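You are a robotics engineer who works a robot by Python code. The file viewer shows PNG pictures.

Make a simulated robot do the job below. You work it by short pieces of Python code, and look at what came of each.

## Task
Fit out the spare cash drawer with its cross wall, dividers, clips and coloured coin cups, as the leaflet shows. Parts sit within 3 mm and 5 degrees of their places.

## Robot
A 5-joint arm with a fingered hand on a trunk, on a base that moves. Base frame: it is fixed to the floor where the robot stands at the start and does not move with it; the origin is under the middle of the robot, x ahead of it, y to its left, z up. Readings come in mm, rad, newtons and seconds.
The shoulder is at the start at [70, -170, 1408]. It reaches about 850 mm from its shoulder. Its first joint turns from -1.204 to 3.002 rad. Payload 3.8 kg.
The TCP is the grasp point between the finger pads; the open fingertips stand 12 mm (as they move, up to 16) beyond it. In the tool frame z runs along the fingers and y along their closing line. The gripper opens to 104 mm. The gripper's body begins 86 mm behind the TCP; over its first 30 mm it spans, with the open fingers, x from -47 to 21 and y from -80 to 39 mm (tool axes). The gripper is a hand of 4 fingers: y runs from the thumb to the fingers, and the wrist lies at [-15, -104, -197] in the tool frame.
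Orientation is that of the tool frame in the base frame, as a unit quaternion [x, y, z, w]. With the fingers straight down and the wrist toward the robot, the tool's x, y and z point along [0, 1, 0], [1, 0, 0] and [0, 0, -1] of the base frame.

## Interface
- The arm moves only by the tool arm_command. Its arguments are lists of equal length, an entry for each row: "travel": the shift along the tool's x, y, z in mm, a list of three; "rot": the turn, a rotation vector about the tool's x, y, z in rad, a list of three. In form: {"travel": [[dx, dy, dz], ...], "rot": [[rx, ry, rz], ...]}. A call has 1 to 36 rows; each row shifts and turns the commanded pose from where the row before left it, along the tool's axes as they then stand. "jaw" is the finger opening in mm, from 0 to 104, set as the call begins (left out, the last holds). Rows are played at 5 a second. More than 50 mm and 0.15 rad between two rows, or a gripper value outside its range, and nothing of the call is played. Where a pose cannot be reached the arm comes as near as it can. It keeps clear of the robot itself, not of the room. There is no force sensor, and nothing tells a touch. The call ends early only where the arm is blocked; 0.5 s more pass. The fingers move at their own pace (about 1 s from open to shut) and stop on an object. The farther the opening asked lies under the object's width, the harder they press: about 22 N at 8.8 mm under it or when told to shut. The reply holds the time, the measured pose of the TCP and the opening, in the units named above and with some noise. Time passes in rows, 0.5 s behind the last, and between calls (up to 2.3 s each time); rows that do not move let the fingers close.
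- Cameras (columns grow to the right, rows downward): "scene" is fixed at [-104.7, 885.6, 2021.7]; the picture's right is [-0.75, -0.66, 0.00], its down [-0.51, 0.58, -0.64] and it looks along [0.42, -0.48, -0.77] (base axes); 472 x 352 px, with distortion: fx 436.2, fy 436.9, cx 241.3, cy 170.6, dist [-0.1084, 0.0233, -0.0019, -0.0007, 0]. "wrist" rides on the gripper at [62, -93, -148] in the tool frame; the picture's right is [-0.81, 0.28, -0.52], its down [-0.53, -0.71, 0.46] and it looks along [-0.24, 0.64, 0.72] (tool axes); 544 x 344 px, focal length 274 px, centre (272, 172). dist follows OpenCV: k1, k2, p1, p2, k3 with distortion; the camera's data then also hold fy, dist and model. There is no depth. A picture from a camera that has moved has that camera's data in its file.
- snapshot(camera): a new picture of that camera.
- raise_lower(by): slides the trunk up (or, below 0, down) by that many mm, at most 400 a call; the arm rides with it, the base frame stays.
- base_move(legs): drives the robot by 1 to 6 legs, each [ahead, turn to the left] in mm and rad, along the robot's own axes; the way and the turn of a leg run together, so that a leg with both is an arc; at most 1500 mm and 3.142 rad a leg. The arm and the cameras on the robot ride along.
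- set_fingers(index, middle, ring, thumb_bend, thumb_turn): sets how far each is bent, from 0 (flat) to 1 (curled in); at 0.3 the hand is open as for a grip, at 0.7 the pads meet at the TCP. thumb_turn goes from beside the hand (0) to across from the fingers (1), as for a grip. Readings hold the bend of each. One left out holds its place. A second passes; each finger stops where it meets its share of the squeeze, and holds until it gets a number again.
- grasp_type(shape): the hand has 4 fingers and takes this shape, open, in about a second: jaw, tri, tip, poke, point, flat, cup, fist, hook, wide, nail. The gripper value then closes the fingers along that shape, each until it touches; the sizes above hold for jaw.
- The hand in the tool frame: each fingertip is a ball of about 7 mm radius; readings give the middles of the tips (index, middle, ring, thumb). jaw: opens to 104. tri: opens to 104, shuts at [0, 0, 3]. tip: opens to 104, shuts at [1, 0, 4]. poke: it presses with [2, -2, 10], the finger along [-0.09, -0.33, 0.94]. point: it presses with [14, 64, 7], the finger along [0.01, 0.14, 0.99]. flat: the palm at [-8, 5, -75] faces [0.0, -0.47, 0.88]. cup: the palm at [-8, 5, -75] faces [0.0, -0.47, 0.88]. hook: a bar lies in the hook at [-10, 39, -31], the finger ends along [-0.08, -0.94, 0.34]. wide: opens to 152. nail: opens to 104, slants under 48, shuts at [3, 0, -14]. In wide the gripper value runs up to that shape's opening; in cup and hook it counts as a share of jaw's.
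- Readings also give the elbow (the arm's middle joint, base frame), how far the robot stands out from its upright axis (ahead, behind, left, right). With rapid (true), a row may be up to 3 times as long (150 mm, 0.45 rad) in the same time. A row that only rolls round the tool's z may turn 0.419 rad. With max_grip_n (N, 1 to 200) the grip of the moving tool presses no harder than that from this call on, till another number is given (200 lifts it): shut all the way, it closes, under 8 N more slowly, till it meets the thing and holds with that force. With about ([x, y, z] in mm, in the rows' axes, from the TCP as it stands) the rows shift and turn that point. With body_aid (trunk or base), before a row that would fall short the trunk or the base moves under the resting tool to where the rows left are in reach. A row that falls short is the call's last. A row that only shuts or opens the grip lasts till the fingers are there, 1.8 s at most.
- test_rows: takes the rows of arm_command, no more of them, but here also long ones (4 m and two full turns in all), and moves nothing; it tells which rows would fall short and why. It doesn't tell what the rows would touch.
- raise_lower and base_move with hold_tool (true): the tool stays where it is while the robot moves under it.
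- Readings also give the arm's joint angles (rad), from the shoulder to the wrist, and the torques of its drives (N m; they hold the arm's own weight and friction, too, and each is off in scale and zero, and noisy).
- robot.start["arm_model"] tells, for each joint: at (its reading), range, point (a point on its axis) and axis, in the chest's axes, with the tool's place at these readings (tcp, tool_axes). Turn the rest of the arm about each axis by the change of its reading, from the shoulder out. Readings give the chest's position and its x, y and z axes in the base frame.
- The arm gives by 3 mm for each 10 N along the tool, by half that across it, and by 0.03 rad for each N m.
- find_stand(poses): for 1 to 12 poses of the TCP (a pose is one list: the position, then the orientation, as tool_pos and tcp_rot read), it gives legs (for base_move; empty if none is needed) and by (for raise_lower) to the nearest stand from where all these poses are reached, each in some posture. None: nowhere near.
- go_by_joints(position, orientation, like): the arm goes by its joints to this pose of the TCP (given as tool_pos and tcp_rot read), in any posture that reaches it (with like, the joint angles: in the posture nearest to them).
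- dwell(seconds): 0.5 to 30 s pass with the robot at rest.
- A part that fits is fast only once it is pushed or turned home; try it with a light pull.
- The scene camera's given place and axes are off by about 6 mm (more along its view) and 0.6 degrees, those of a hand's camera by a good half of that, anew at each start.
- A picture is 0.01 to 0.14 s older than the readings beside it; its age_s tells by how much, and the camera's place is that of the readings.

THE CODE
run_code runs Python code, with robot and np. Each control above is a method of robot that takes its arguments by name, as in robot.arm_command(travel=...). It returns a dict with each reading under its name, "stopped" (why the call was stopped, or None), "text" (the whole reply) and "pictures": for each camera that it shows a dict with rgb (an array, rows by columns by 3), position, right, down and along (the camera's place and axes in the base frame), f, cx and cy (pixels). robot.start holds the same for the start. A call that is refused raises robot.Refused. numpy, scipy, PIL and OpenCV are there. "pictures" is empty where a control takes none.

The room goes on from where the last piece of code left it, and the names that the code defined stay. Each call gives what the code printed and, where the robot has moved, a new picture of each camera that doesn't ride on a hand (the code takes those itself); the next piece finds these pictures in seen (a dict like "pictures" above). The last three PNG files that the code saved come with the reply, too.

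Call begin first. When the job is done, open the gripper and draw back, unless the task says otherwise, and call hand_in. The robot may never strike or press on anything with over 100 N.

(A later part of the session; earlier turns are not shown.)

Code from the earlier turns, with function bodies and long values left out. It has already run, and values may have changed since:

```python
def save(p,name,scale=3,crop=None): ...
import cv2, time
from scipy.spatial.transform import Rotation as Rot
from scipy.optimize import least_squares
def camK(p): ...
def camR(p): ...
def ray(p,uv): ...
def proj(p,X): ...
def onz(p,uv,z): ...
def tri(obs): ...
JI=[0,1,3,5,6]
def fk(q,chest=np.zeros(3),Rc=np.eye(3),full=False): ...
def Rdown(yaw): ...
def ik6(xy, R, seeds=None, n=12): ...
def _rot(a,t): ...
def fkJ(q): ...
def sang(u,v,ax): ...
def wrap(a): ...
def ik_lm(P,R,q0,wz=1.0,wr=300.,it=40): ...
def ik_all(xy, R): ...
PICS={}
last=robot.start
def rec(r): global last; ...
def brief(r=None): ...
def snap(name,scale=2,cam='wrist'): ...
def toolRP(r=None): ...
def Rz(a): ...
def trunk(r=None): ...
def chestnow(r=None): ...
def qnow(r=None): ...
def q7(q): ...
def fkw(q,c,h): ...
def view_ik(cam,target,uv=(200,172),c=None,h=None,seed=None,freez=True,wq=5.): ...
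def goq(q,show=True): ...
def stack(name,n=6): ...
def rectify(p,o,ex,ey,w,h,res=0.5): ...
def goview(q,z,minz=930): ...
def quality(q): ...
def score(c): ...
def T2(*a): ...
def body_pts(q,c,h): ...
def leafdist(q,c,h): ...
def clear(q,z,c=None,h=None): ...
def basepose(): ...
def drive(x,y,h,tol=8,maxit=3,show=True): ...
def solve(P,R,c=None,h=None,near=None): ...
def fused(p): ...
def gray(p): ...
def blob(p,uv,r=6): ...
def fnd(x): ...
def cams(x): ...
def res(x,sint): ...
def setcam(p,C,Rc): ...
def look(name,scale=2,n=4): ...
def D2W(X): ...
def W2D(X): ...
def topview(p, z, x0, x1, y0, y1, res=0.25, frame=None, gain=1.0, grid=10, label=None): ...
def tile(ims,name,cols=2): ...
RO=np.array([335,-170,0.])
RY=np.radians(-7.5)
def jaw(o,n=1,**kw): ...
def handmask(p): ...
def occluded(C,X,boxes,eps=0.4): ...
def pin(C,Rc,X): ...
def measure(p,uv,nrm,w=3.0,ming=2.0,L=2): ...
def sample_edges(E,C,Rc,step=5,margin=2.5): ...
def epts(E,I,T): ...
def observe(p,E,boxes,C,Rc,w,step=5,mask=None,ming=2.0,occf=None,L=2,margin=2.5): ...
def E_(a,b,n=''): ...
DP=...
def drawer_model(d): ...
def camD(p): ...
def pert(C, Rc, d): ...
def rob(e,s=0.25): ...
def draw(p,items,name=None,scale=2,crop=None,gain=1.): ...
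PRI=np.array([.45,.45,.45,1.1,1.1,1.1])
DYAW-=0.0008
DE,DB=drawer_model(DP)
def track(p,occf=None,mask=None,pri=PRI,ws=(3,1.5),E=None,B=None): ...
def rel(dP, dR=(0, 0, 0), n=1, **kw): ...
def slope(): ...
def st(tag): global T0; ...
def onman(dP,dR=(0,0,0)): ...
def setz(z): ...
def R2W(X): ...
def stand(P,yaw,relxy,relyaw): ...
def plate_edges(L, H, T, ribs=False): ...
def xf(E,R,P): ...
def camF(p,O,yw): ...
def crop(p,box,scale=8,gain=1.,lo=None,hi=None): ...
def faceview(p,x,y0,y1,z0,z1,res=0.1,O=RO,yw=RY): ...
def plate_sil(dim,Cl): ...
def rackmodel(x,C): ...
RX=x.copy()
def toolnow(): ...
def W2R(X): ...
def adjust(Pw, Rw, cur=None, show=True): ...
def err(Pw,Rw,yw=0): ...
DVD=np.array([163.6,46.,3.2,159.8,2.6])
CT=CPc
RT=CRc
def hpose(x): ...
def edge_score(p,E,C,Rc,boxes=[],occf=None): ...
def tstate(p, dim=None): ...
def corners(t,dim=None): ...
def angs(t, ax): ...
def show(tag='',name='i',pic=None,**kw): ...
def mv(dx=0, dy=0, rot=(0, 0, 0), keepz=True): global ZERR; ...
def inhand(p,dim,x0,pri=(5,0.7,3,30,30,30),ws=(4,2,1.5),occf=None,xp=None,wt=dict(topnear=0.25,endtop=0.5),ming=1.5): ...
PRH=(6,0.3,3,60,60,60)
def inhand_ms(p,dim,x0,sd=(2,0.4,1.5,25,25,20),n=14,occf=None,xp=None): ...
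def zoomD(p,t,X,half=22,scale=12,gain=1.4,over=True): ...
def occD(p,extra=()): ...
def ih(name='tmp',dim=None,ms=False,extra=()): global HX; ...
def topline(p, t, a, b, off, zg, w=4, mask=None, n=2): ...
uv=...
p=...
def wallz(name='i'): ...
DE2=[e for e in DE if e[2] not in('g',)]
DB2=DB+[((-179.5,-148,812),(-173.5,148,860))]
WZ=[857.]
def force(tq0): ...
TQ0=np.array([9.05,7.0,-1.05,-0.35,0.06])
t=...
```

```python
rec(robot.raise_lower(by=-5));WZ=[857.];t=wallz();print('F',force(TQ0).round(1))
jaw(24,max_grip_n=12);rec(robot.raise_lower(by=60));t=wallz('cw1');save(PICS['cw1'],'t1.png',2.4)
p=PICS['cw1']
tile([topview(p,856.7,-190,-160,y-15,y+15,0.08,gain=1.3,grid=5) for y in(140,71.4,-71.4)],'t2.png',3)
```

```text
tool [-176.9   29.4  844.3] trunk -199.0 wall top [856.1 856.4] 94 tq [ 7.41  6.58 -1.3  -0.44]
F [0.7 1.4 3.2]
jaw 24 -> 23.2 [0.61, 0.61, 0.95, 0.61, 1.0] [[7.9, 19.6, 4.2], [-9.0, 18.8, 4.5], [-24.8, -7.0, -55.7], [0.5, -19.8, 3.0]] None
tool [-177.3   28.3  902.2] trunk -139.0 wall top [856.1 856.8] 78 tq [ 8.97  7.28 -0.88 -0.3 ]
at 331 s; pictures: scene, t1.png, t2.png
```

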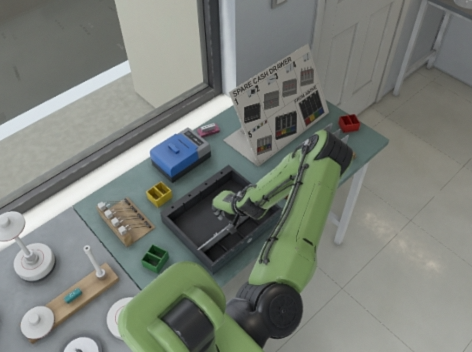

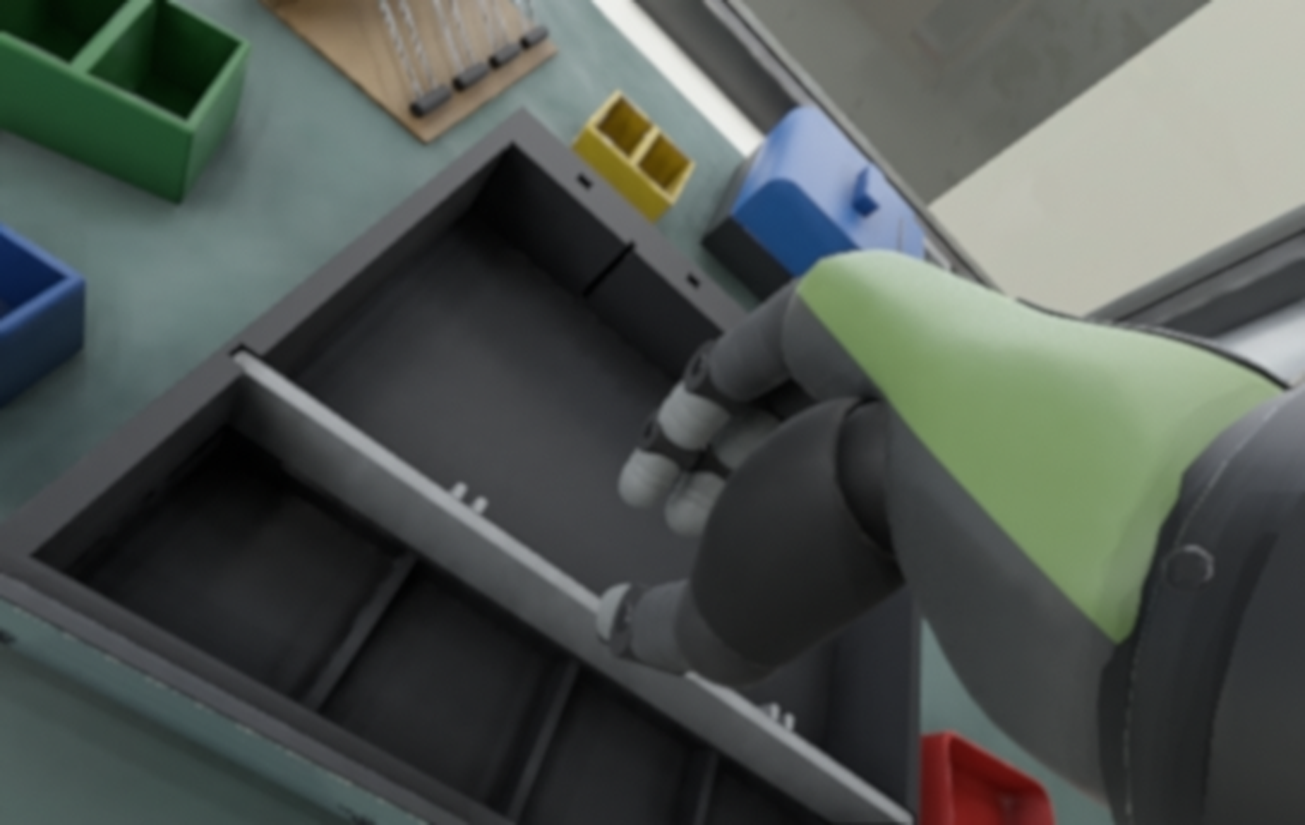

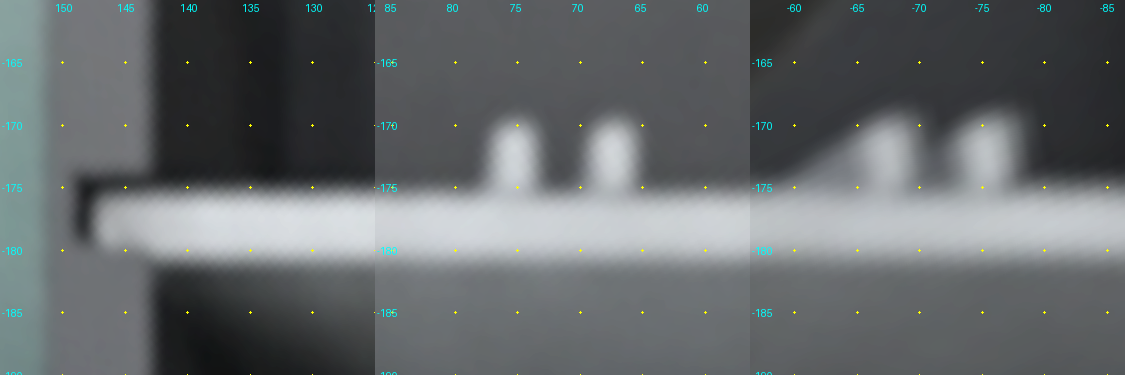

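```python
setz(1450)
drive(5,305,RY)
def hover(Pg,Rg,up=55,minz=900):
    q,z=solve(np.array(Pg)+[0,0,up],Rg);print('q',q.round(2),round(z),clear(q,z),clear(q,z-up))
    goview(q,z,minz=minz)
def rackfit(p,idx):
    # offset of the camera against the dividers still in the rack
    x=np.zeros(6);C0,R0=camF(p,RO,RY)
    for w in(3,1.5):
        C,Rc=pert(C0,R0,x);E,B=rackmodel(RX,C);E=[e for i in idx for e in E[7*i:7*i+7]];B=[B[i] for i in idx]+B[4:]
        I,T,uv,nr,g=observe(p,E,B,C,Rc,w,step=4);X=epts(E,I,T)[0]
        o=least_squares(lambda x:np.r_[rob(((pin(*pert(C0,R0,x),X)[0]-uv)*nr).sum(1))*g*.5,x/PRI/1.5],x);x=o.x
    print('rack corr',x.round(1),len(I));return x
Pg=R2W([51.7,3.3,843]);Rg=Rdown(RY)
hover(Pg,Rg);p=look('v1');rackfit(p,[1,2,3])
```

```text
legs [[0.0, 1.63], [-487.97, 0.0], [0.0, -1.68]] -> [  0.7   303.8    -0.146] None
legs [[0.0, 0.01]] -> [  3.4  305.4   -0.13] None
q [-0.93  1.93  1.85 -0.28  1.93] 1282 {'leaf': 102, 'low': 873} {'leaf': 76, 'low': 818}
t 348.4 stop None tcp [387.1, -173.7, 897.8] rot [0.752, 0.659, 0.0, 0.001] open 23.6 q [-0.923  1.936  1.855 -0.286  1.934] chest [2.6, 304.6, 1280.2] base [0.9, 306.4, -0.131]
rack corr [ 0.   0.2  0.2  0.3 -0.4  0.1] 205
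at 349 s; pictures: scene, v1.png
```

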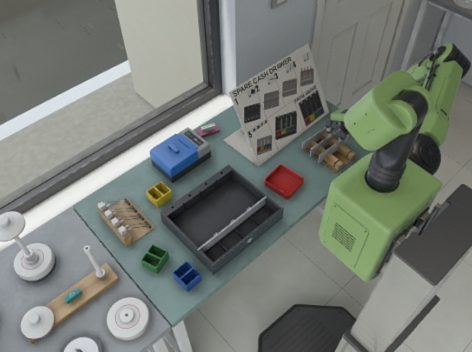

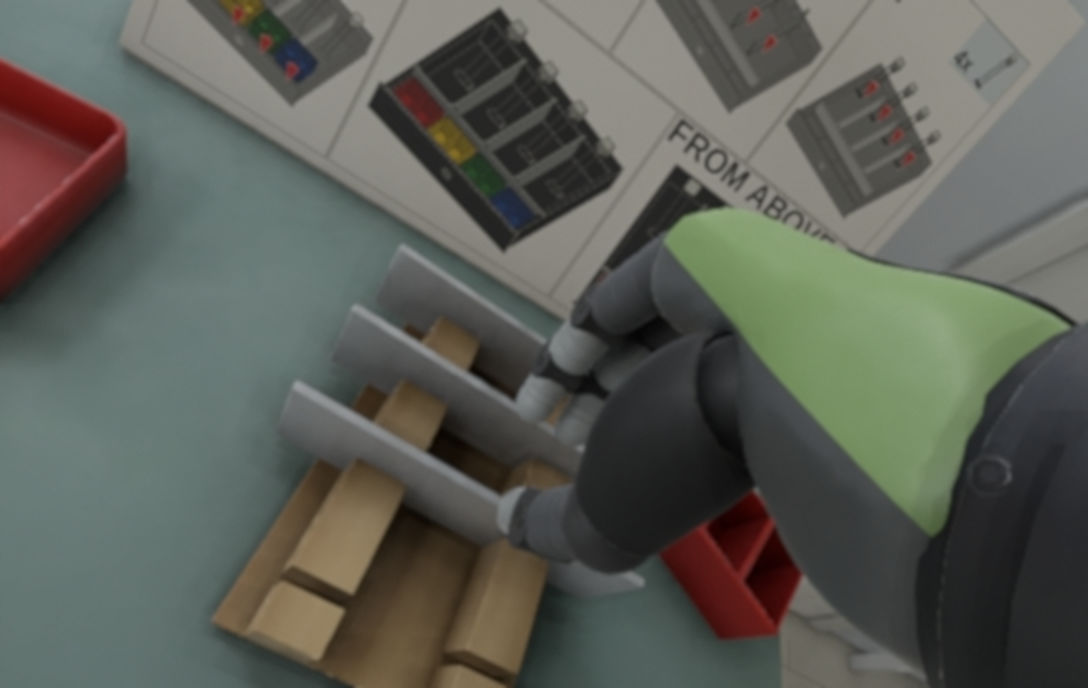

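```python
def descend(Pg,Rg,yw,stop=0):
    e,a=err(Pg,Rg,yw)
    if np.abs(e[:2]).max()>0.7 or np.abs(a).max()>6: adjust(Pg,Rg);e,a=err(Pg,Rg,yw)
    r=rec(robot.raise_lower(by=-round(e[2]-stop)));
    if r['stopped']:print('STOP',r['stopped'])
    return err(Pg,Rg,yw)
descend(Pg,Rg,RY)
DIM=DVD;HX=np.array([0,0,-10,0,0,0.])
def ih(name='tmp',dim=None,ms=False,extra=(),occ=True):
    global HX
    p=look(name,0);dim=DIM if dim is None else dim;kw=dict(occf=occD(p,extra) if occ else None)
    h=inhand(p,dim,HX,pri=PRH,ws=(3,2,1.5),xp=HX,**kw)
    if ms or h['med']>0.27 or np.abs(h['x']-HX)[:3].max()>1.2: h=inhand_ms(p,dim,HX,xp=HX,**kw)
    HX=h['x'];print('inhand',h['x'].round(1),h['n'],round(h['med'],2),'y res %.2f'%(h['pr'][1]*PRH[1]));return p
jaw(12);jaw(0.5,n=5,max_grip_n=12);p=ih('v2',occ=False)
rec(robot.raise_lower(by=8));p=ih('v2',occ=False);print(last['fingertips'])
rec(robot.raise_lower(by=50));p=ih('v2',occ=False,ms=True)
for i in range(5):
    rec(robot.dwell(seconds=3));p=ih('v2',occ=False)
print(last['fingertips'],last['opening'])
h=p['ih'];draw(p,[('E',(h['E'],CT,RT),(255,0,0)),('pts',h['uv'],(0,255,0))],'t1.png',4,crop=(110,110,440,344))
```

```text
err [ 0.3 -0.5 55.4] [-2.1 -1.5  0.6] trunk -126.0
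err [-0.7 -0.1  0.9] [-3.1 -2.9 -0.7] trunk -181.0
jaw 12 -> 13.3 [0.66, 0.66, 0.95, 0.65, 1.0] [[7.7, 13.1, 4.1], [-9.0, 12.2, 3.0], [-25.5, -7.8, -54.8], [-0.7, -11.4, 1.9]] None
jaw 0.5 -> 2.5 [0.69, 0.7, 1.0, 0.71, 1.0] [[8.1, 8.1, 4.0], [-9.1, 8.3, 2.7], [-25.2, -5.2, -64.1], [0.4, -5.7, 2.2]] None
inhand [ -0.5   0.  -13.2   8.4  11.5 -10.8] 160 0.27 y res 0.18
inhand [ -0.4  -0.3 -13.5  -6.7   3.4  -9.9] 167 0.19 y res 0.12
[[8.1, 8.1, 4.0], [-9.1, 8.3, 2.7], [-25.4, -5.1, -64.7], [0.4, -5.7, 2.2]]
inhand [ -1.1   0.4 -14.5  56.7  13.4 -11. ] 145 0.2 y res -0.29
inhand [ -1.1   0.4 -14.5  55.9  13.  -10.9] 144 0.19 y res -0.29
inhand [ -1.9   0.5 -11.8  31.4  27.3 -56. ] 171 0.29 y res 0.25
inhand [ -1.1   0.5 -14.6  60.4  36.7 -30.8] 140 0.2 y res -0.35
inhand [ -0.1   0.4 -13.9  58.3   1.8   4.6] 147 0.2 y res -0.34
inhand [ -0.3   0.4 -14.3  61.4  20.1 -12.6] 148 0.22 y res -0.40
[[9.7, 7.4, 3.7], [-8.1, 7.6, 2.9], [-24.8, -4.4, -65.3], [-0.7, -7.7, 3.4]] 1.4
at 376 s; pictures: scene, t1.png
```

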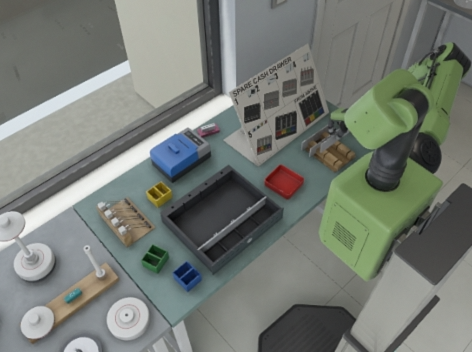

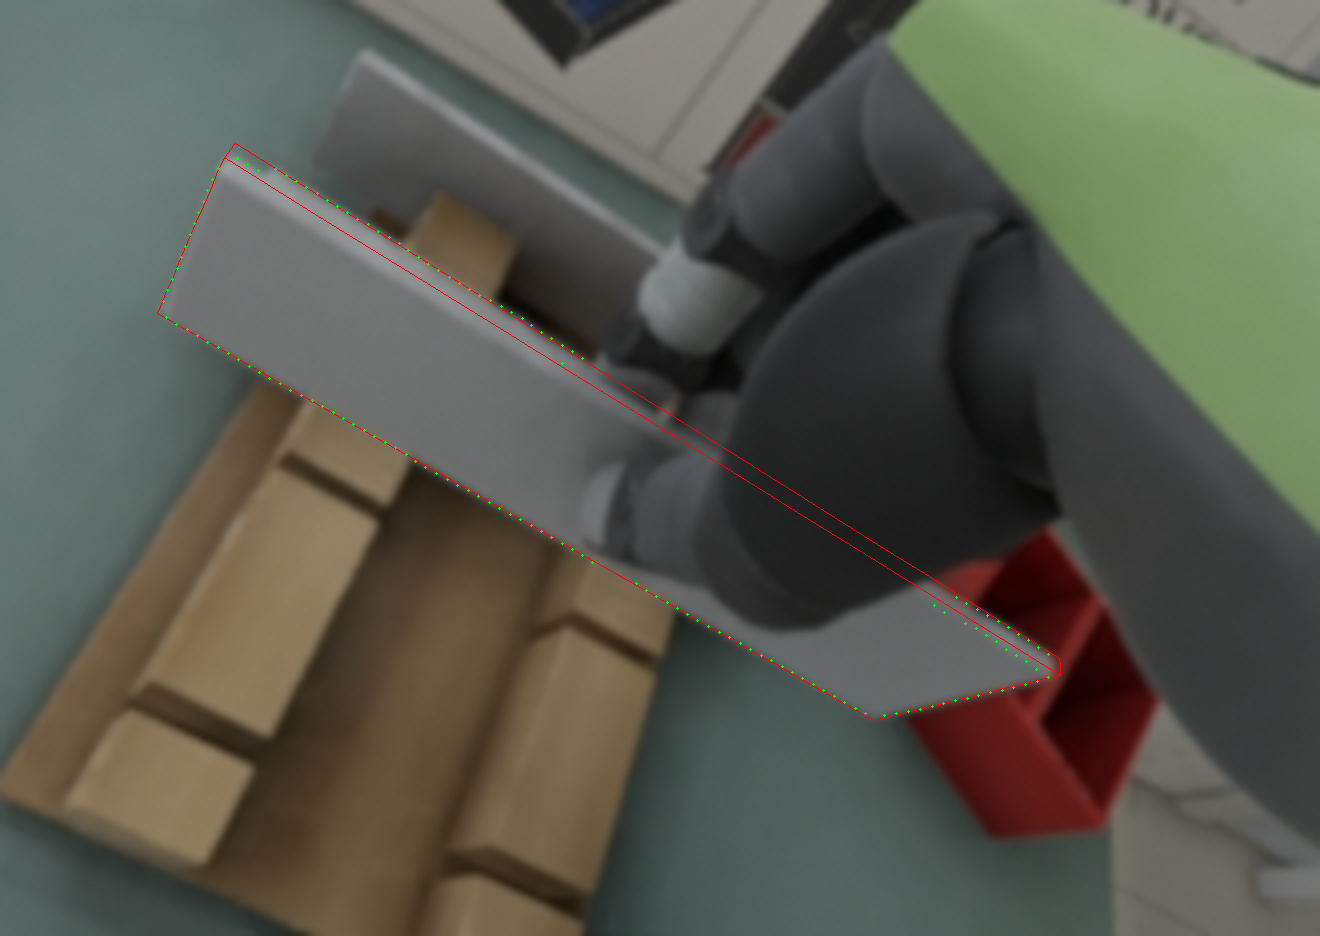

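```python
AXD=np.eye(3)
def to_slot(y,relxy=(420,-295),relyaw=np.radians(48),z=925,pitch=0.07):
    Pw=D2W([-92,y,z]);Rw=Rz(DYAW)@Rot.from_rotvec([0,pitch,0]).as_matrix()@Rdown(np.pi/2)
    b=basepose();d=Pw[:2]-b[:2];h=np.arctan2(d[1],d[0])-np.arctan2(relxy[1],relxy[0])
    sb=stand(Pw,DYAW+np.pi/2,relxy,relyaw)
    if abs(np.linalg.norm(d)-np.hypot(*relxy))<35 and abs(wrap(h-sb[2]))<0.2: sb=(b[0],b[1],h)
    print('stand',np.round(sb,2))
    q,zc=solve(Pw,Rw,np.r_[sb[:2],0],sb[2]);print(q.round(2),zc,clear(q,zc,np.r_[sb[:2],0],sb[2]))
    setz(1440);goq(q,False);drive(*sb)
    q,zc=solve(Pw,Rw);goq(q,False);setz(zc);brief()
to_slot(71.35)
AXP=AXD;ZERR=0;HX=np.array([0,0,-11,10,10,0.])
CWB=[((-179.2,-148,811),(-174.2,148,856.5))]
DE=[e for e in DE if e[2] not in('g','rf')];DB=DB+CWB
t=show(ms=True);p=PICS['i'];h=p['ih']
draw(p,[('E',(h['E'],CT,RT),(0,255,0)),('pts',t['uv'],(255,0,0))],'t1.png',2.4,gain=1.3)
```

```text
stand [  2.1  304.7    0.77]
[-0.8   2.09  1.96  0.14  1.58] 1249.365416099396 {'leaf': 230, 'low': 899}
legs [[0.0, 0.91]] -> [  2.4   304.      0.772] None
t 385.8 stop None tcp [526.6, 391.8, 924.3] rot [0.042, 0.998, 0.001, -0.036] open 1.5 q [-0.799  2.101  1.955  0.148  1.59 ] chest [1.8, 304.3, 1246.7] base [2.1, 303.5, 0.77]
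inhand [  0.2   0.4 -12.7  43.6   1.    8.3] 178 0.16 y res 0.00
 tool [-92.   71.9 925. ] ang [-45.  74.  -2.] bot [-174.4   70.6  897.8] [-15.  70. 886.] trk [-0.4 -0.8  0.3 -0.   0.4  1.5] 161 0.17 trunk -161.0
at 386 s; pictures: scene, t1.png
```

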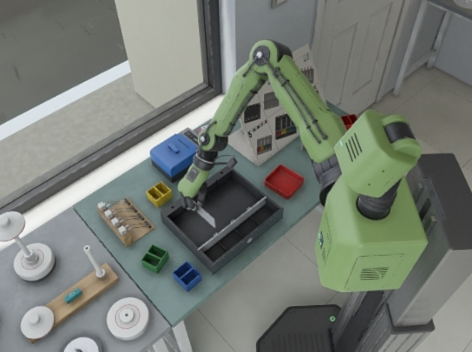

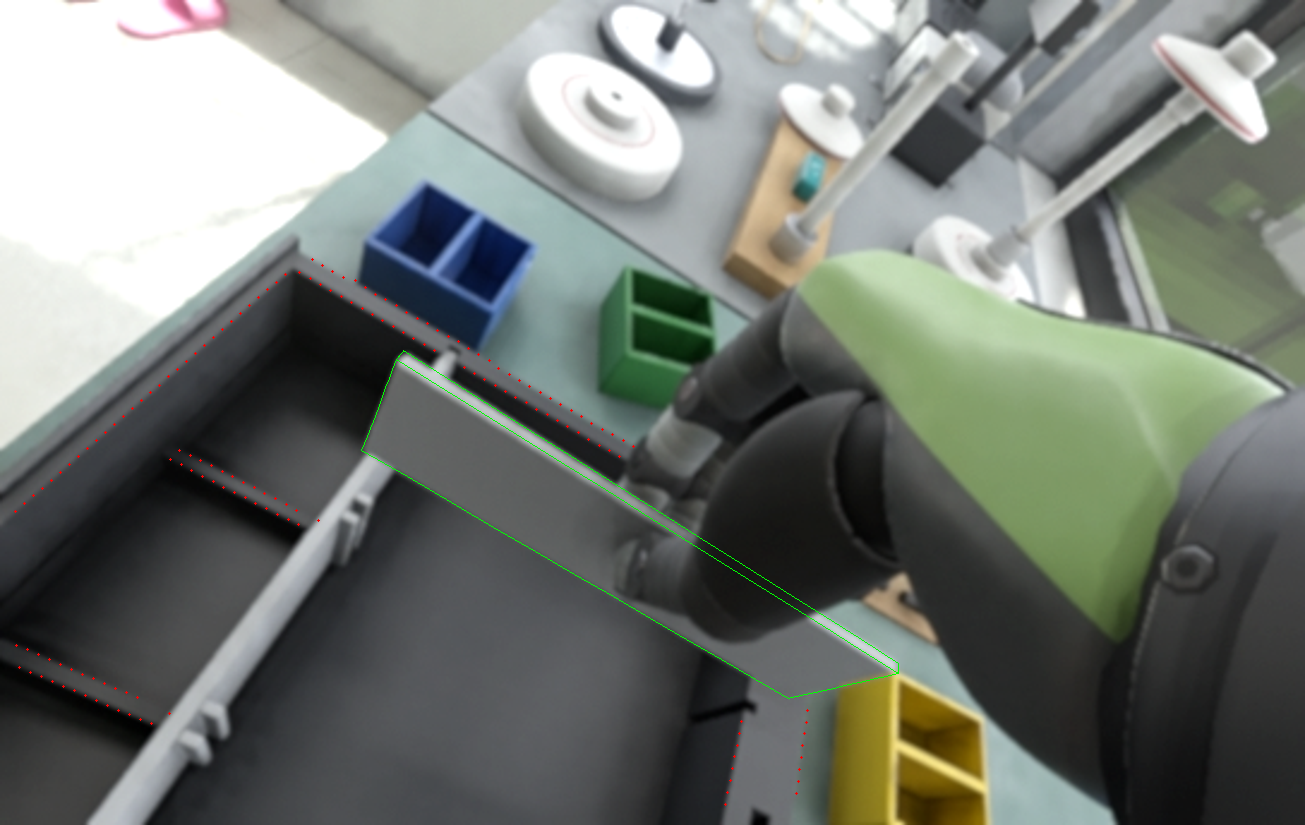

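```python
for k in(-1,0,1):
    for s_ in(1,-1):
        y=k*DP['pitch']+s_*2.0
        DE+=[E_((DP['xbi'],y,DP['zt']),(DP['xbi'],y,814),'sv'),E_((DP['xbi'],y,DP['zt']),(-9.3,y,DP['zt']),'st')]
YS=71.35
def ends(p,t,y,name='t1.png'):
    tile([zoomD(p,t,X,half=20,scale=11,over=o) for o in(0,1) for X in((-172,y,857),(-12,y,858))],name)
a=angs(t,AXP);mv(0,0,(-a[0],0,-a[2]));t=show()
c=corners(t);mv(-12.7-c[1][0],YS-c[1][1]);t=show()
c=corners(t);rec(robot.raise_lower(by=-round(c[1][2]-858.2-3)));t=show()
ends(PICS['i'],t,YS)
```

```text
inhand [  0.    0.7 -12.3  46.   10.1   1.4] 178 0.16 y res 0.24
 tool [-91.4  72.5 924.9] ang [ 1. 80.  6.] bot [-173.9   72.1  897.8] [-14.6  73.1 885. ] trk [-0.1 -0.7 -0.3 -0.2  0.1  0.9] 151 0.21 trunk -164.0
inhand [  0.1   0.7 -12.3  45.6   9.2   2.6] 179 0.15 y res 0.24
 tool [-90.1  70.4 924.6] ang [ 1. 79.  4.] bot [-172.6   70.2  897.4] [-13.3  70.9 884.7] trk [ 0.1 -0.3  0.   0.2  0.1  0.6] 159 0.22 trunk -163.0
inhand [  0.1   0.6 -12.4  45.7   7.2   3.8] 184 0.21 y res 0.21
 tool [-90.6  70.9 900.5] ang [ 4. 78.  4.] bot [-173.1   70.8  873.3] [-13.8  71.5 860.8] trk [ 0.1  0.  -0.1  0.3  0.4  0.3] 171 0.18 trunk -187.0
at 392 s; pictures: scene, t1.png
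```

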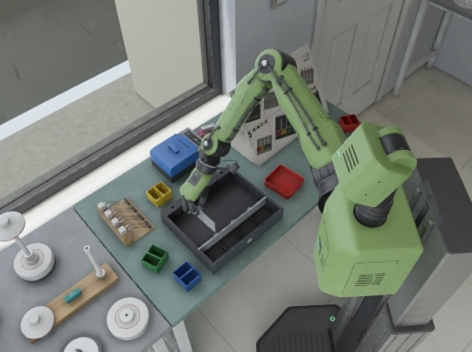

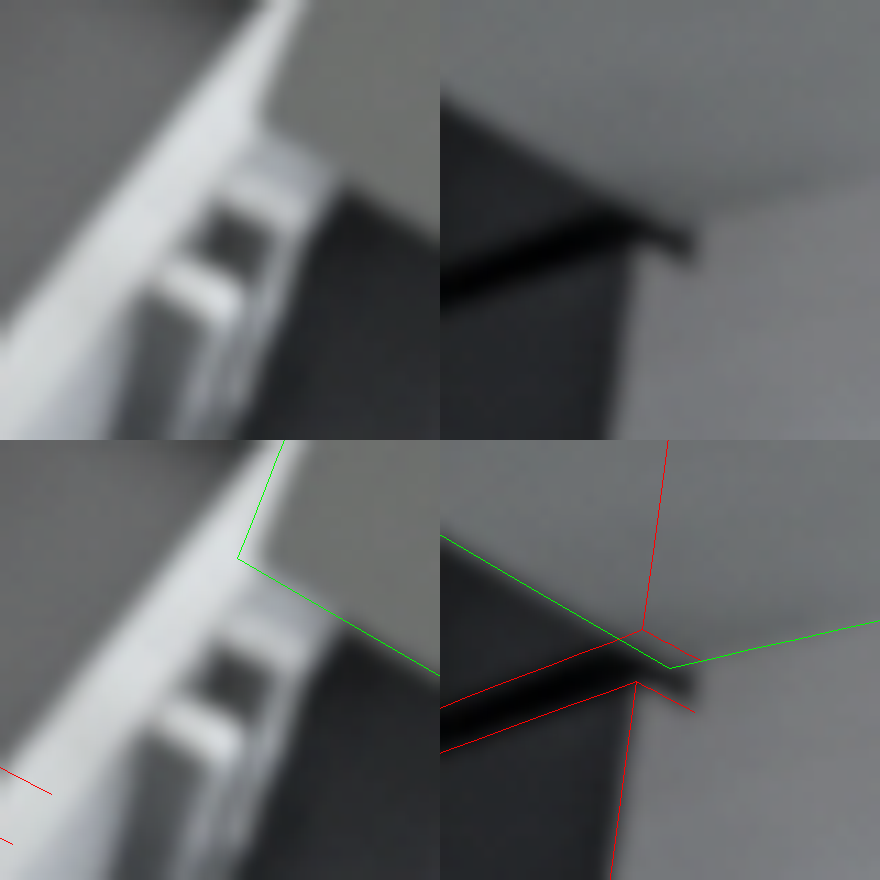

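```python
mv(1.8,0);t=show()
c=corners(t)
if abs(c[1][1]-YS)>0.6: mv(0,YS-c[1][1]);t=show()
rec(robot.raise_lower(by=-6));t=show()
ends(PICS['i'],t,YS)
```

```text
inhand [  0.1   0.7 -12.4  46.5   4.9   5.3] 183 0.18 y res 0.25
 tool [-88.7  71.  901.1] ang [ 3. 77.  2.] bot [-171.2   71.   873.7] [-11.9  71.4 861.5] trk [-0.4  0.1 -0.6  0.4  0.5  0.2] 171 0.19 trunk -187.0
inhand [ -0.6   0.5 -12.6  45.5   6.5   4.2] 181 0.2 y res 0.09
 tool [-88.5  70.7 895.6] ang [ 3. 77.  3.] bot [-170.1   70.5  868.4] [-10.8  71.  856.1] trk [-0.2  0.1  0.1  0.6  0.7  0.4] 170 0.21 trunk -193.0
at 394 s; pictures: scene, t1.png
```

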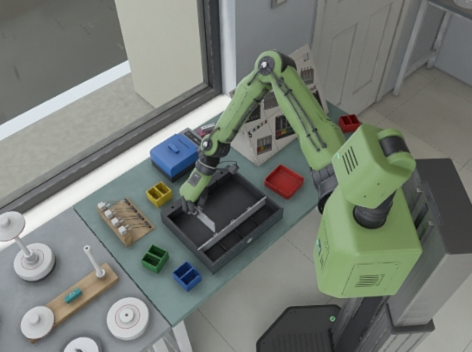

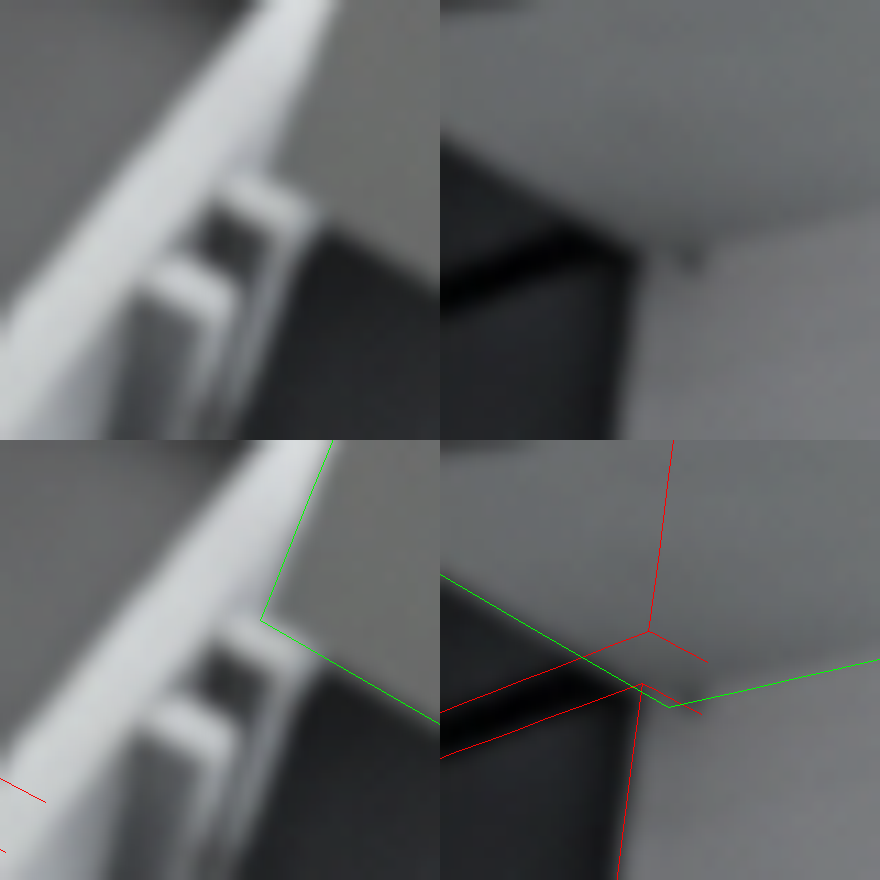

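```python
def tp(p):
    t=p['trk'];q=dict(rgb=p['rgb'],f=273.5,cx=271.5,cy=171.5,position=D2W(t['C']));q['right'],q['down'],q['along']=t['Rc']@Rz(DYAW).T;return q
def ribgap(p,y,z=856.5):
    q=tp(p);im=np.array(topview(q,z,-173,-170.5,y-9,y+9,0.1,grid=0)).astype(float).mean((0,2));ys=y+9-0.1*np.arange(len(im))
    a=ys>y;b=~a;pk=lambda m:ys[m][np.argmax(cv2.GaussianBlur(im[None],(0,0),8)[0][m])];return pk(a),pk(b),(pk(a)+pk(b))/2
print(ribgap(PICS['i'],YS))
mv(-1.5,0.4);t=show()
c=corners(t);rec(robot.raise_lower(by=-round(c[0][2]-856.5-3)));t=show()
ends(PICS['i'],t,YS)
```

```text
(np.float64(74.75), np.float64(66.75), np.float64(70.75))
inhand [  0.    0.4 -12.9  45.3  -8.3  14.5] 183 0.26 y res -0.07
 tool [-90.1  71.  895.5] ang [ 2. 61. -9.] bot [-171.8   71.6  867.2] [-12.3  70.1 857.6] trk [-0.2  0.4 -0.6  0.8  0.5  0.6] 171 0.22 trunk -193.0
inhand [ -0.8   0.6 -12.4  46.1  12.2   0.1] 176 0.21 y res 0.21
 tool [-89.9  70.9 887.6] ang [ 2. 82.  7.] bot [-171.6   70.4  860.7] [-12.3  71.6 847.5] trk [ 0.1 -0.2 -0.3  0.5  0.5  0.5] 171 0.2 trunk -201.0
at 397 s; pictures: scene, t1.png
```

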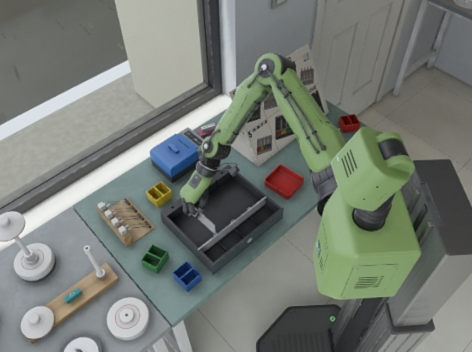

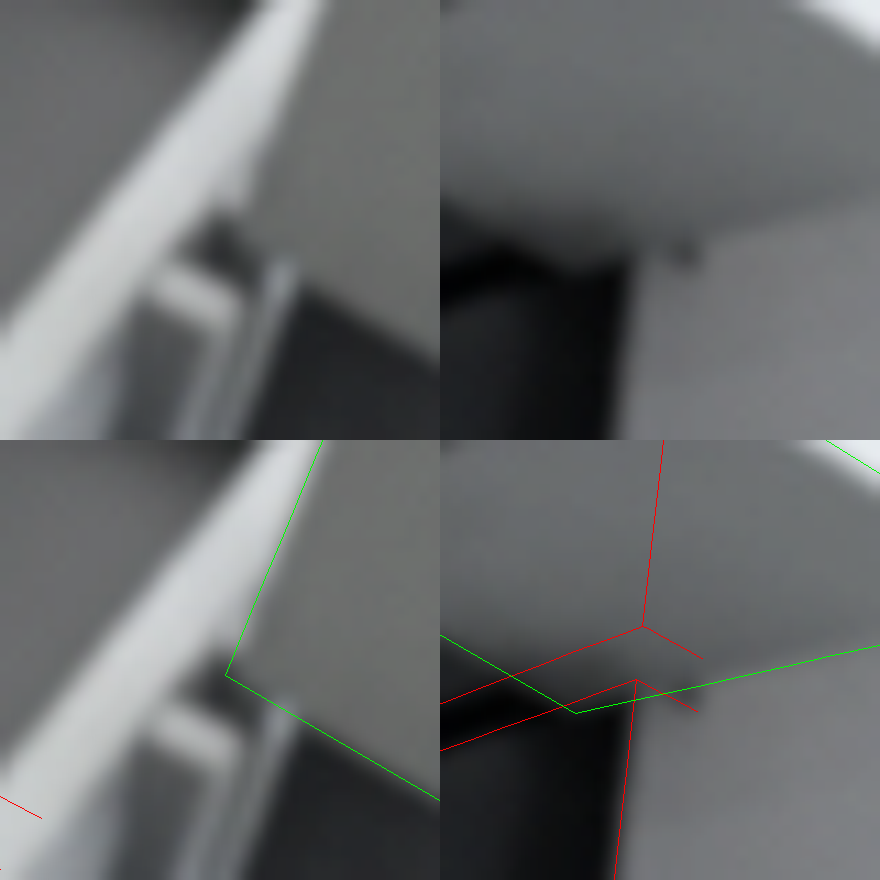

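```python
rec(robot.raise_lower(by=-7));t=show()
ends(PICS['i'],t,YS)
```

```text
inhand [ -0.8   0.7 -12.4  46.8  15.9  -5.6] 171 0.18 y res 0.22
 tool [-90.1  70.4 881.1] ang [ 1. 85. 12.] bot [-171.9   69.6  854.3] [-12.7  71.5 840.8] trk [-0.6 -0.7 -0.1  0.4  0.9  0.7] 172 0.19 trunk -208.0
at 398 s; pictures: scene, t1.png
```

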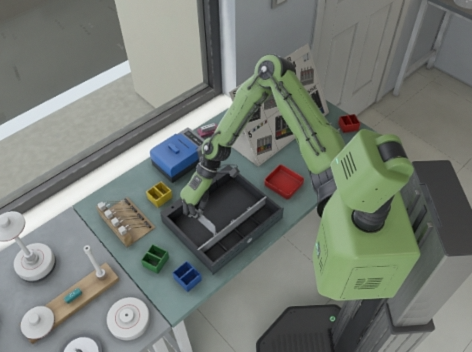

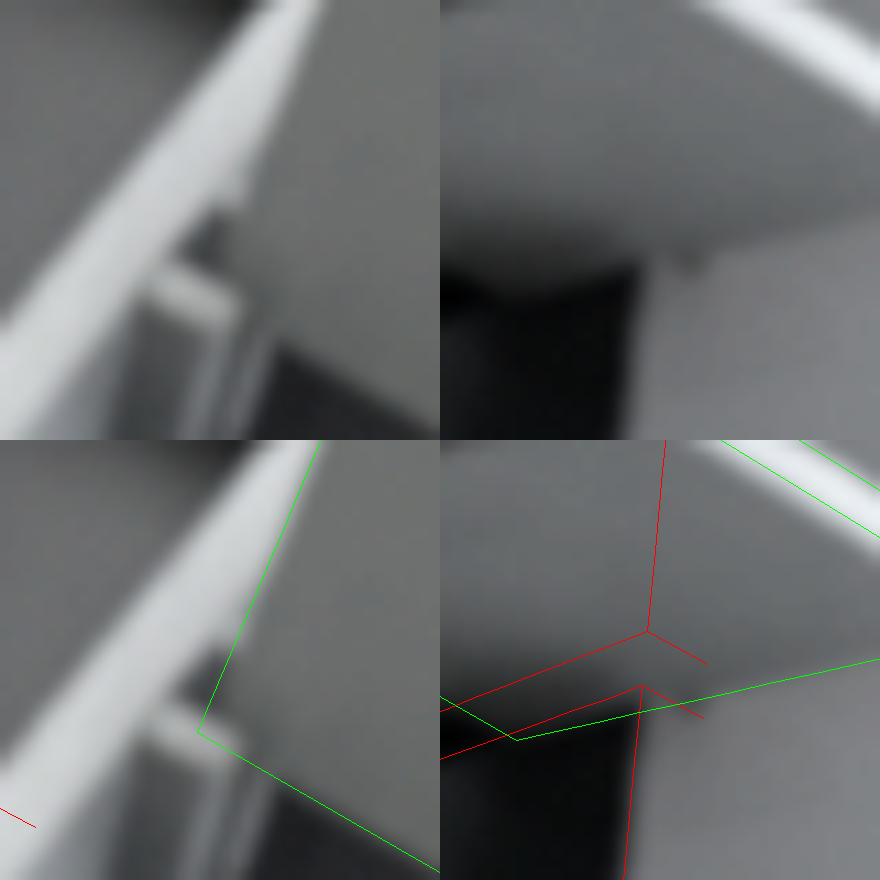

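```python
def tq(): return np.array(last['joint torques'])[JI]
def tqavg(n=3): return np.mean([np.array(rec(robot.dwell(seconds=0.5))['joint torques'])[JI] for i in range(n)],0)
def force(tq0,cur=None):
    c,h=chestnow();P,R,J,_=fkJ(qnow());d=(tq() if cur is None else cur)-tq0
    w=np.array([1/.25,1/.25,1/.12,1/.04,1/.03]);A=(J[:3].T/1000)*w[:,None]
    F=np.linalg.solve(A.T@A+np.eye(3)*0.01,-A.T@(d*w));return Rz(h-DYAW)@F
def divz(y,name='i',zg=857,t=None):
    if t is None:
        p=look(name,0);m=handmask(p).copy();t=track(p)
    else:p=PICS[name]
    sg=1 if t['C'][1]<y else -1
    z,n,uv=topline(p,t,(-168,y),(-16,y),np.array([0,sg*1.9]),zg,w=3);print('tool',t['P'].round(1),'trunk',trunk(),'divider top (front,back)',z.round(1),n);return t
rec(robot.raise_lower(by=-4));mv(-1.6,0.2,(0,-70,0));t=show();TQ0=tqavg()
for by in(-12,-12,-6):
    rec(robot.raise_lower(by=by));t=show();print('  F',force(TQ0).round(1))
for by in(-3,-2):
    rec(robot.raise_lower(by=by));t=divz(YS);print('  F',force(TQ0).round(1))
draw(PICS['i'],[],'t1.png',2.4,gain=1.3)
```

```text
inhand [ -0.7   0.5 -12.4  42.3  15.3   0.6] 169 0.16 y res 0.16
 tool [-90.5  70.5 876.9] ang [ 2. 20.  8.] bot [-170.6   69.9  844.9] [-10.8  71.1 841.7] trk [-0.4 -0.1 -0.3  0.6  0.9  0.4] 180 0.17 trunk -205.0
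inhand [ -0.7   0.6 -12.4  44.3  15.1  -2.5] 163 0.19 y res 0.18
 tool [-91.   70.5 865.5] ang [-1. 19. 10.] bot [-171.    69.7  833.5] [-11.2  71.3 830.4] trk [-0.3 -0.3 -0.7  0.7  1.   0.1] 177 0.19 trunk -217.0
  F [0.1 0.7 0.4]
inhand [  5.    0.2 -13.3  43.   -9.8   9.6] 163 0.27 y res -0.29
 tool [-91.   70.6 853.1] ang [ 1. -5. -2.] bot [-175.6   70.4  820. ] [-15.9  70.1 820.7] trk [ 0.7 -0.  -0.   0.7  0.9  0. ] 185 0.22 trunk -229.0
  F [-0.   1.4 -0.5]
inhand [ -1.2   0.5 -12.7  50.7   4.3  -0.3] 169 0.19 y res -0.02
 tool [-90.8  70.3 846.7] ang [-7.  9.  8.] bot [-169.8   69.3  814.1] [-10.   70.6 812.7] trk [-0.3 -0.  -0.8  0.7  1.3 -0. ] 189 0.22 trunk -235.0
  F [ 0.   0.7 -0. ]
tool [-91.3  71.  844.4] trunk -238.0 divider top (front,back) [855.9 857. ] 38
  F [0.5 1.1 1.3]
tool [-91.3  71.3 843.8] trunk -240.0 divider top (front,back) [856.1 857. ] 38
  F [ 0.1 -1.1  5.7]
at 409 s; pictures: scene, t1.png
```

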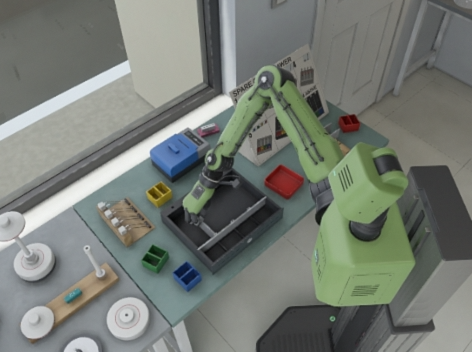

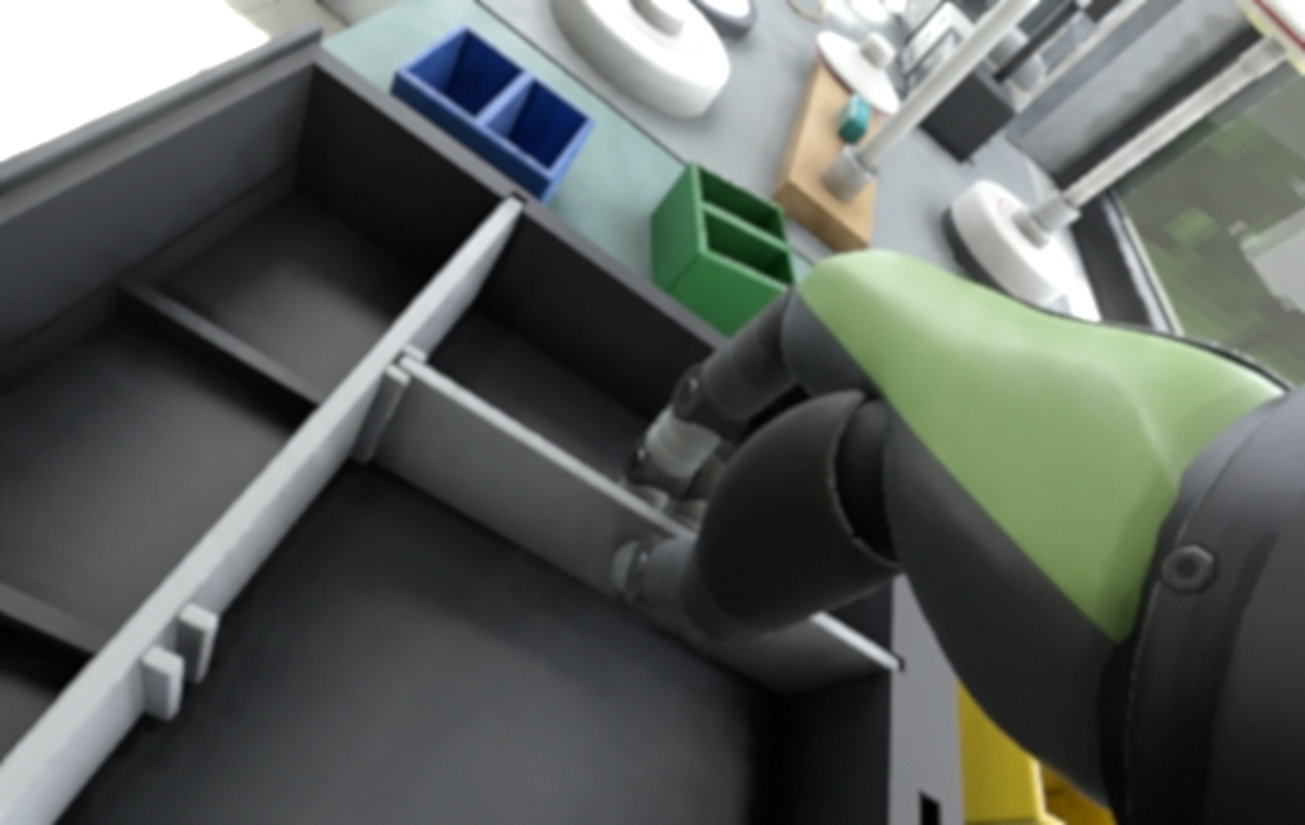

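```python
rec(robot.raise_lower(by=-2));t=divz(YS);print('  F',force(TQ0).round(1))
rec(robot.raise_lower(by=3));jaw(24);rec(robot.raise_lower(by=60));t=divz(YS,'dv1');save(PICS['dv1'],'t1.png',2)
def pick_div(xr,idx):
    global Pg,Rg,HX,DIM
    setz(1440);b=basepose();drive(b[0],b[1],RY)
    Pg=R2W([xr,3.3,843]);Rg=Rdown(RY)
    hover(Pg,Rg);p=look('v1',0);x=rackfit(p,idx)
    assert np.abs(x[:3]).max()<2
    descend(Pg,Rg,RY);look('v1b',0)
    jaw(12);jaw(0.5,n=5,max_grip_n=12)
    rec(robot.raise_lower(by=8));rec(robot.raise_lower(by=70));DIM=DVD;HX=np.array([0,0,-12,10,0,0.]);p=ih('v2',occ=False,ms=True)
    h=p['ih'];draw(p,[('E',(h['E'],CT,RT),(255,0,0))],'t2.png',2)
pick_div(94.0,[2,3])
```

```text
tool [-91.6  71.6 842.9] trunk -242.0 divider top (front,back) [856.3 857. ] 39
  F [-0.  -2.  10.8]
jaw 24 -> 24.4 [0.61, 0.61, 0.96, 0.61, 1.0] [[7.9, 18.9, 4.8], [-9.4, 19.5, 3.9], [-25.1, -7.0, -56.2], [-0.4, -20.9, 2.9]] None
tool [-91.1  70.7 903.1] trunk -179.0 divider top (front,back) [856.3 856.6] 35
legs [[0.0, -0.9]] -> [  1.    303.6    -0.132] None
q [-0.92  2.1   1.78 -0.21  2.1 ] 1251 {'leaf': 66, 'low': 873} {'leaf': 39, 'low': 818}
t 423.9 stop None tcp [430.3, -177.6, 897.7] rot [0.751, 0.66, -0.002, 0.001] open 25.1 q [-0.927  2.101  1.778 -0.208  2.096] chest [1.4, 304.8, 1250.4] base [6.0, 308.1, -0.136]
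rack corr [-0.8  0.4 -1.6  0.3  1.9 -0.7] 145
err [ 0.4  0.7 54.5] [-3.6  1.1  1.6] trunk -157.0
err [-0.1  1.  -0.5] [-3.6 -0.2  2. ] trunk -212.0
jaw 12 -> 10.8 [0.66, 0.66, 0.95, 0.66, 1.0] [[8.9, 12.1, 3.5], [-9.0, 12.3, 3.6], [-25.3, -6.8, -54.9], [-0.2, -13.8, 3.4]] None
jaw 0.5 -> 2.1 [0.69, 0.7, 1.0, 0.71, 1.0] [[9.6, 8.1, 3.2], [-9.6, 7.6, 2.9], [-25.2, -5.5, -64.8], [0.3, -6.1, 1.8]] None
inhand [ -1.1   0.8 -13.8  65.7   2.7 -17.5] 181 0.16 y res -0.01
at 434 s; pictures: scene, t1.png, t2.png
```

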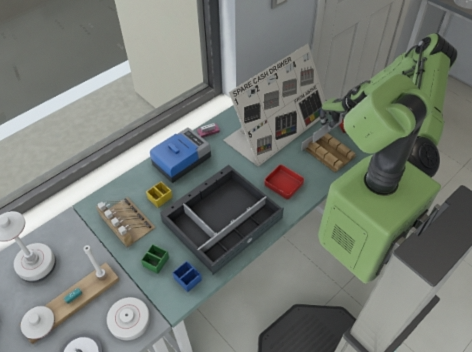

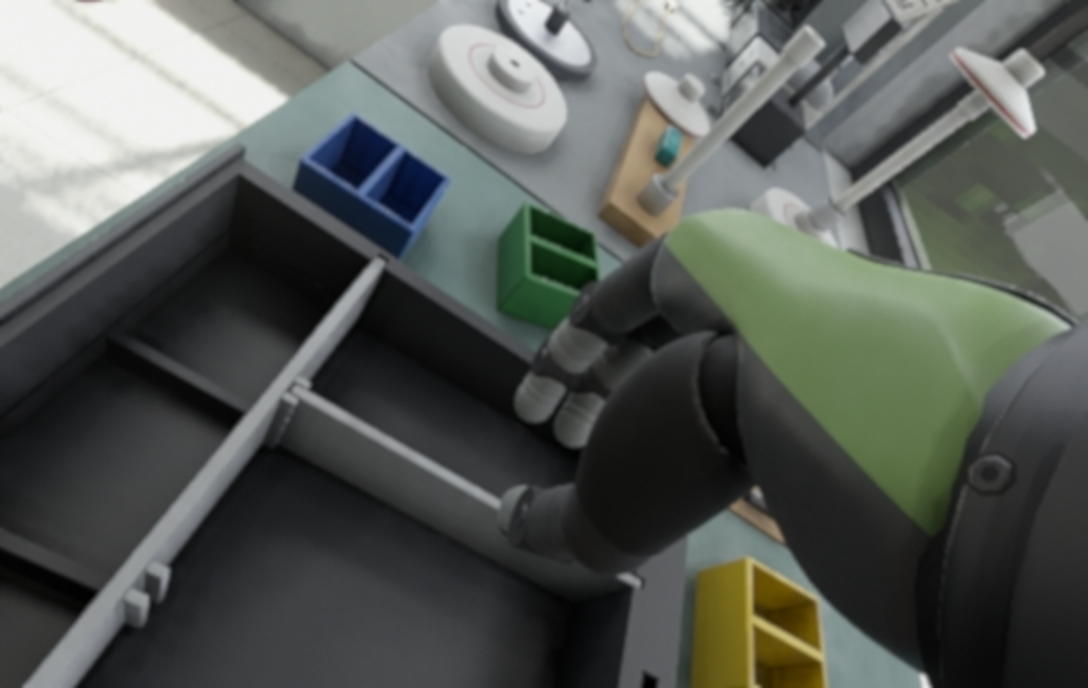

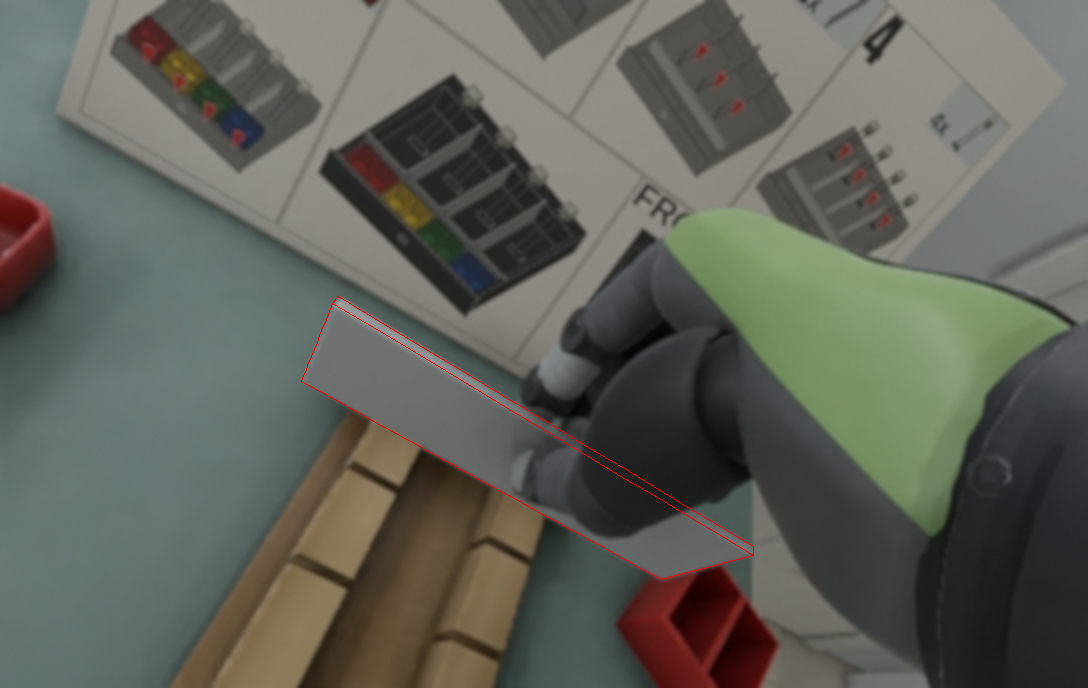

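```python
DB=DB+[((-174,71.35-1.8,811),(-9.5,71.35+1.8,856.5))]
DE=[e for e in DE if not(e[2] in('sv','st') and e[0][1]>60)]
def line_up(y):
    global ZERR,YS
    ZERR=0;YS=y
    t=show(ms=True);print('ribs',ribgap(PICS['i'],y))
    a=angs(t,AXP);mv(0,0,(-a[0],np.clip(75-a[1],-40,40),-a[2]));t=show()
    c=corners(t);mv(-12.3-c[1][0],y-c[1][1]);t=show()
    c=corners(t);rec(robot.raise_lower(by=-round(c[1][2]-858.2-3)));t=show()
    for i in range(3):
        c=corners(t)
        if abs(c[1][1]-y)<0.5 and abs(c[1][0]+12.3)<1:break
        mv(-12.3-c[1][0],y-c[1][1]);t=show()
    ends(PICS['i'],t,y);return t
to_slot(0.0);t=line_up(0.0)
```

```text
stand [  2.   303.9    0.64]
[-0.81  2.1   1.95  0.22  1.48] 1249.5944406053495 {'leaf': 182, 'low': 899}
legs [[0.0, 0.77]] -> [  2.6  303.     0.65] None
t 443.7 stop None tcp [518.7, 320.5, 924.1] rot [0.044, 0.998, 0.0, -0.038] open 1.0 q [-0.822  2.093  1.944  0.22   1.478] chest [2.3, 305.1, 1253.9] base [3.0, 304.8, 0.652]
inhand [ -1.4   0.6 -13.3  59.5  23.6 -45.9] 163 0.16 y res -0.20
 tool [-92.1   0.6 923.8] ang [-59.  98.  49.] bot [-173.7   -5.3  899.2] [-14.8   2.  883.4] trk [ 0.2  0.3 -0.1  0.7 -0.5  1. ] 201 0.16 trunk -154.0
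ribs (np.float64(4.1), np.float64(-4.200000000000001), np.float64(-0.05000000000000071))
inhand [ -0.7   0.8 -13.3  63.5   2.5 -39.7] 175 0.28 y res -0.05
 tool [-91.9   0.8 922.9] ang [ 3. 50. -5.] bot [-172.7    1.2  894.3] [-13.1   0.4 886.3] trk [-0.1  0.3 -0.6  0.2 -0.3  0.3] 202 0.16 trunk -153.0
inhand [ -0.9   0.9 -13.3  66.7   4.9 -40.1] 175 0.23 y res 0.05
 tool [-91.   -0.1 922.5] ang [ 0. 53. -5.] bot [-171.7    0.3  894.1] [-12.1  -0.5 885.6] trk [-0.6  0.3 -0.7  0.6  0.1  0.9] 201 0.16 trunk -153.0
inhand [ -2.    1.1 -13.1  68.6  20.9 -49.2] 176 0.23 y res 0.16
 tool [-91.2   0.5 899.3] ang [-3. 68.  5.] bot [-171.4    0.2  871.9] [-12.    0.9 861. ] trk [ 0.3  0.  -0.6  0.6 -0.3  0.7] 204 0.18 trunk -177.0
inhand [ -1.8   1.2 -12.9  75.7  16.8 -19.9] 180 0.22 y res 0.26
 tool [-91.1  -1.  898.7] ang [ -9.  66. -25.] bot [-171.3    0.9  870.9] [-11.9  -3.1 860.5] trk [-0.1  0.1  0.2  0.3 -0.2  0.3] 204 0.14 trunk -176.0
inhand [ -2.    1.2 -12.9  74.8  17.3 -31.9] 178 0.22 y res 0.17
 tool [-91.4   1.8 899.3] ang [ -9.  65. -12.] bot [-171.5    2.7  871.4] [-12.1   0.7 861.1] trk [ 0.1 -0.4 -0.3  0.1 -0.1  0.4] 204 0.13 trunk -179.0
inhand [ -1.9   1.2 -12.9  75.4  16.  -31.3] 176 0.21 y res 0.19
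 tool [-91.9   1.2 899.5] ang [-10.  64. -13.] bot [-172.     2.1  871.5] [-12.5  -0.1 861.3] trk [ 0.2  0.2  0.1  0.6 -0.4  0.9] 203 0.17 trunk -178.0
at 454 s; pictures: scene, t1.png
```

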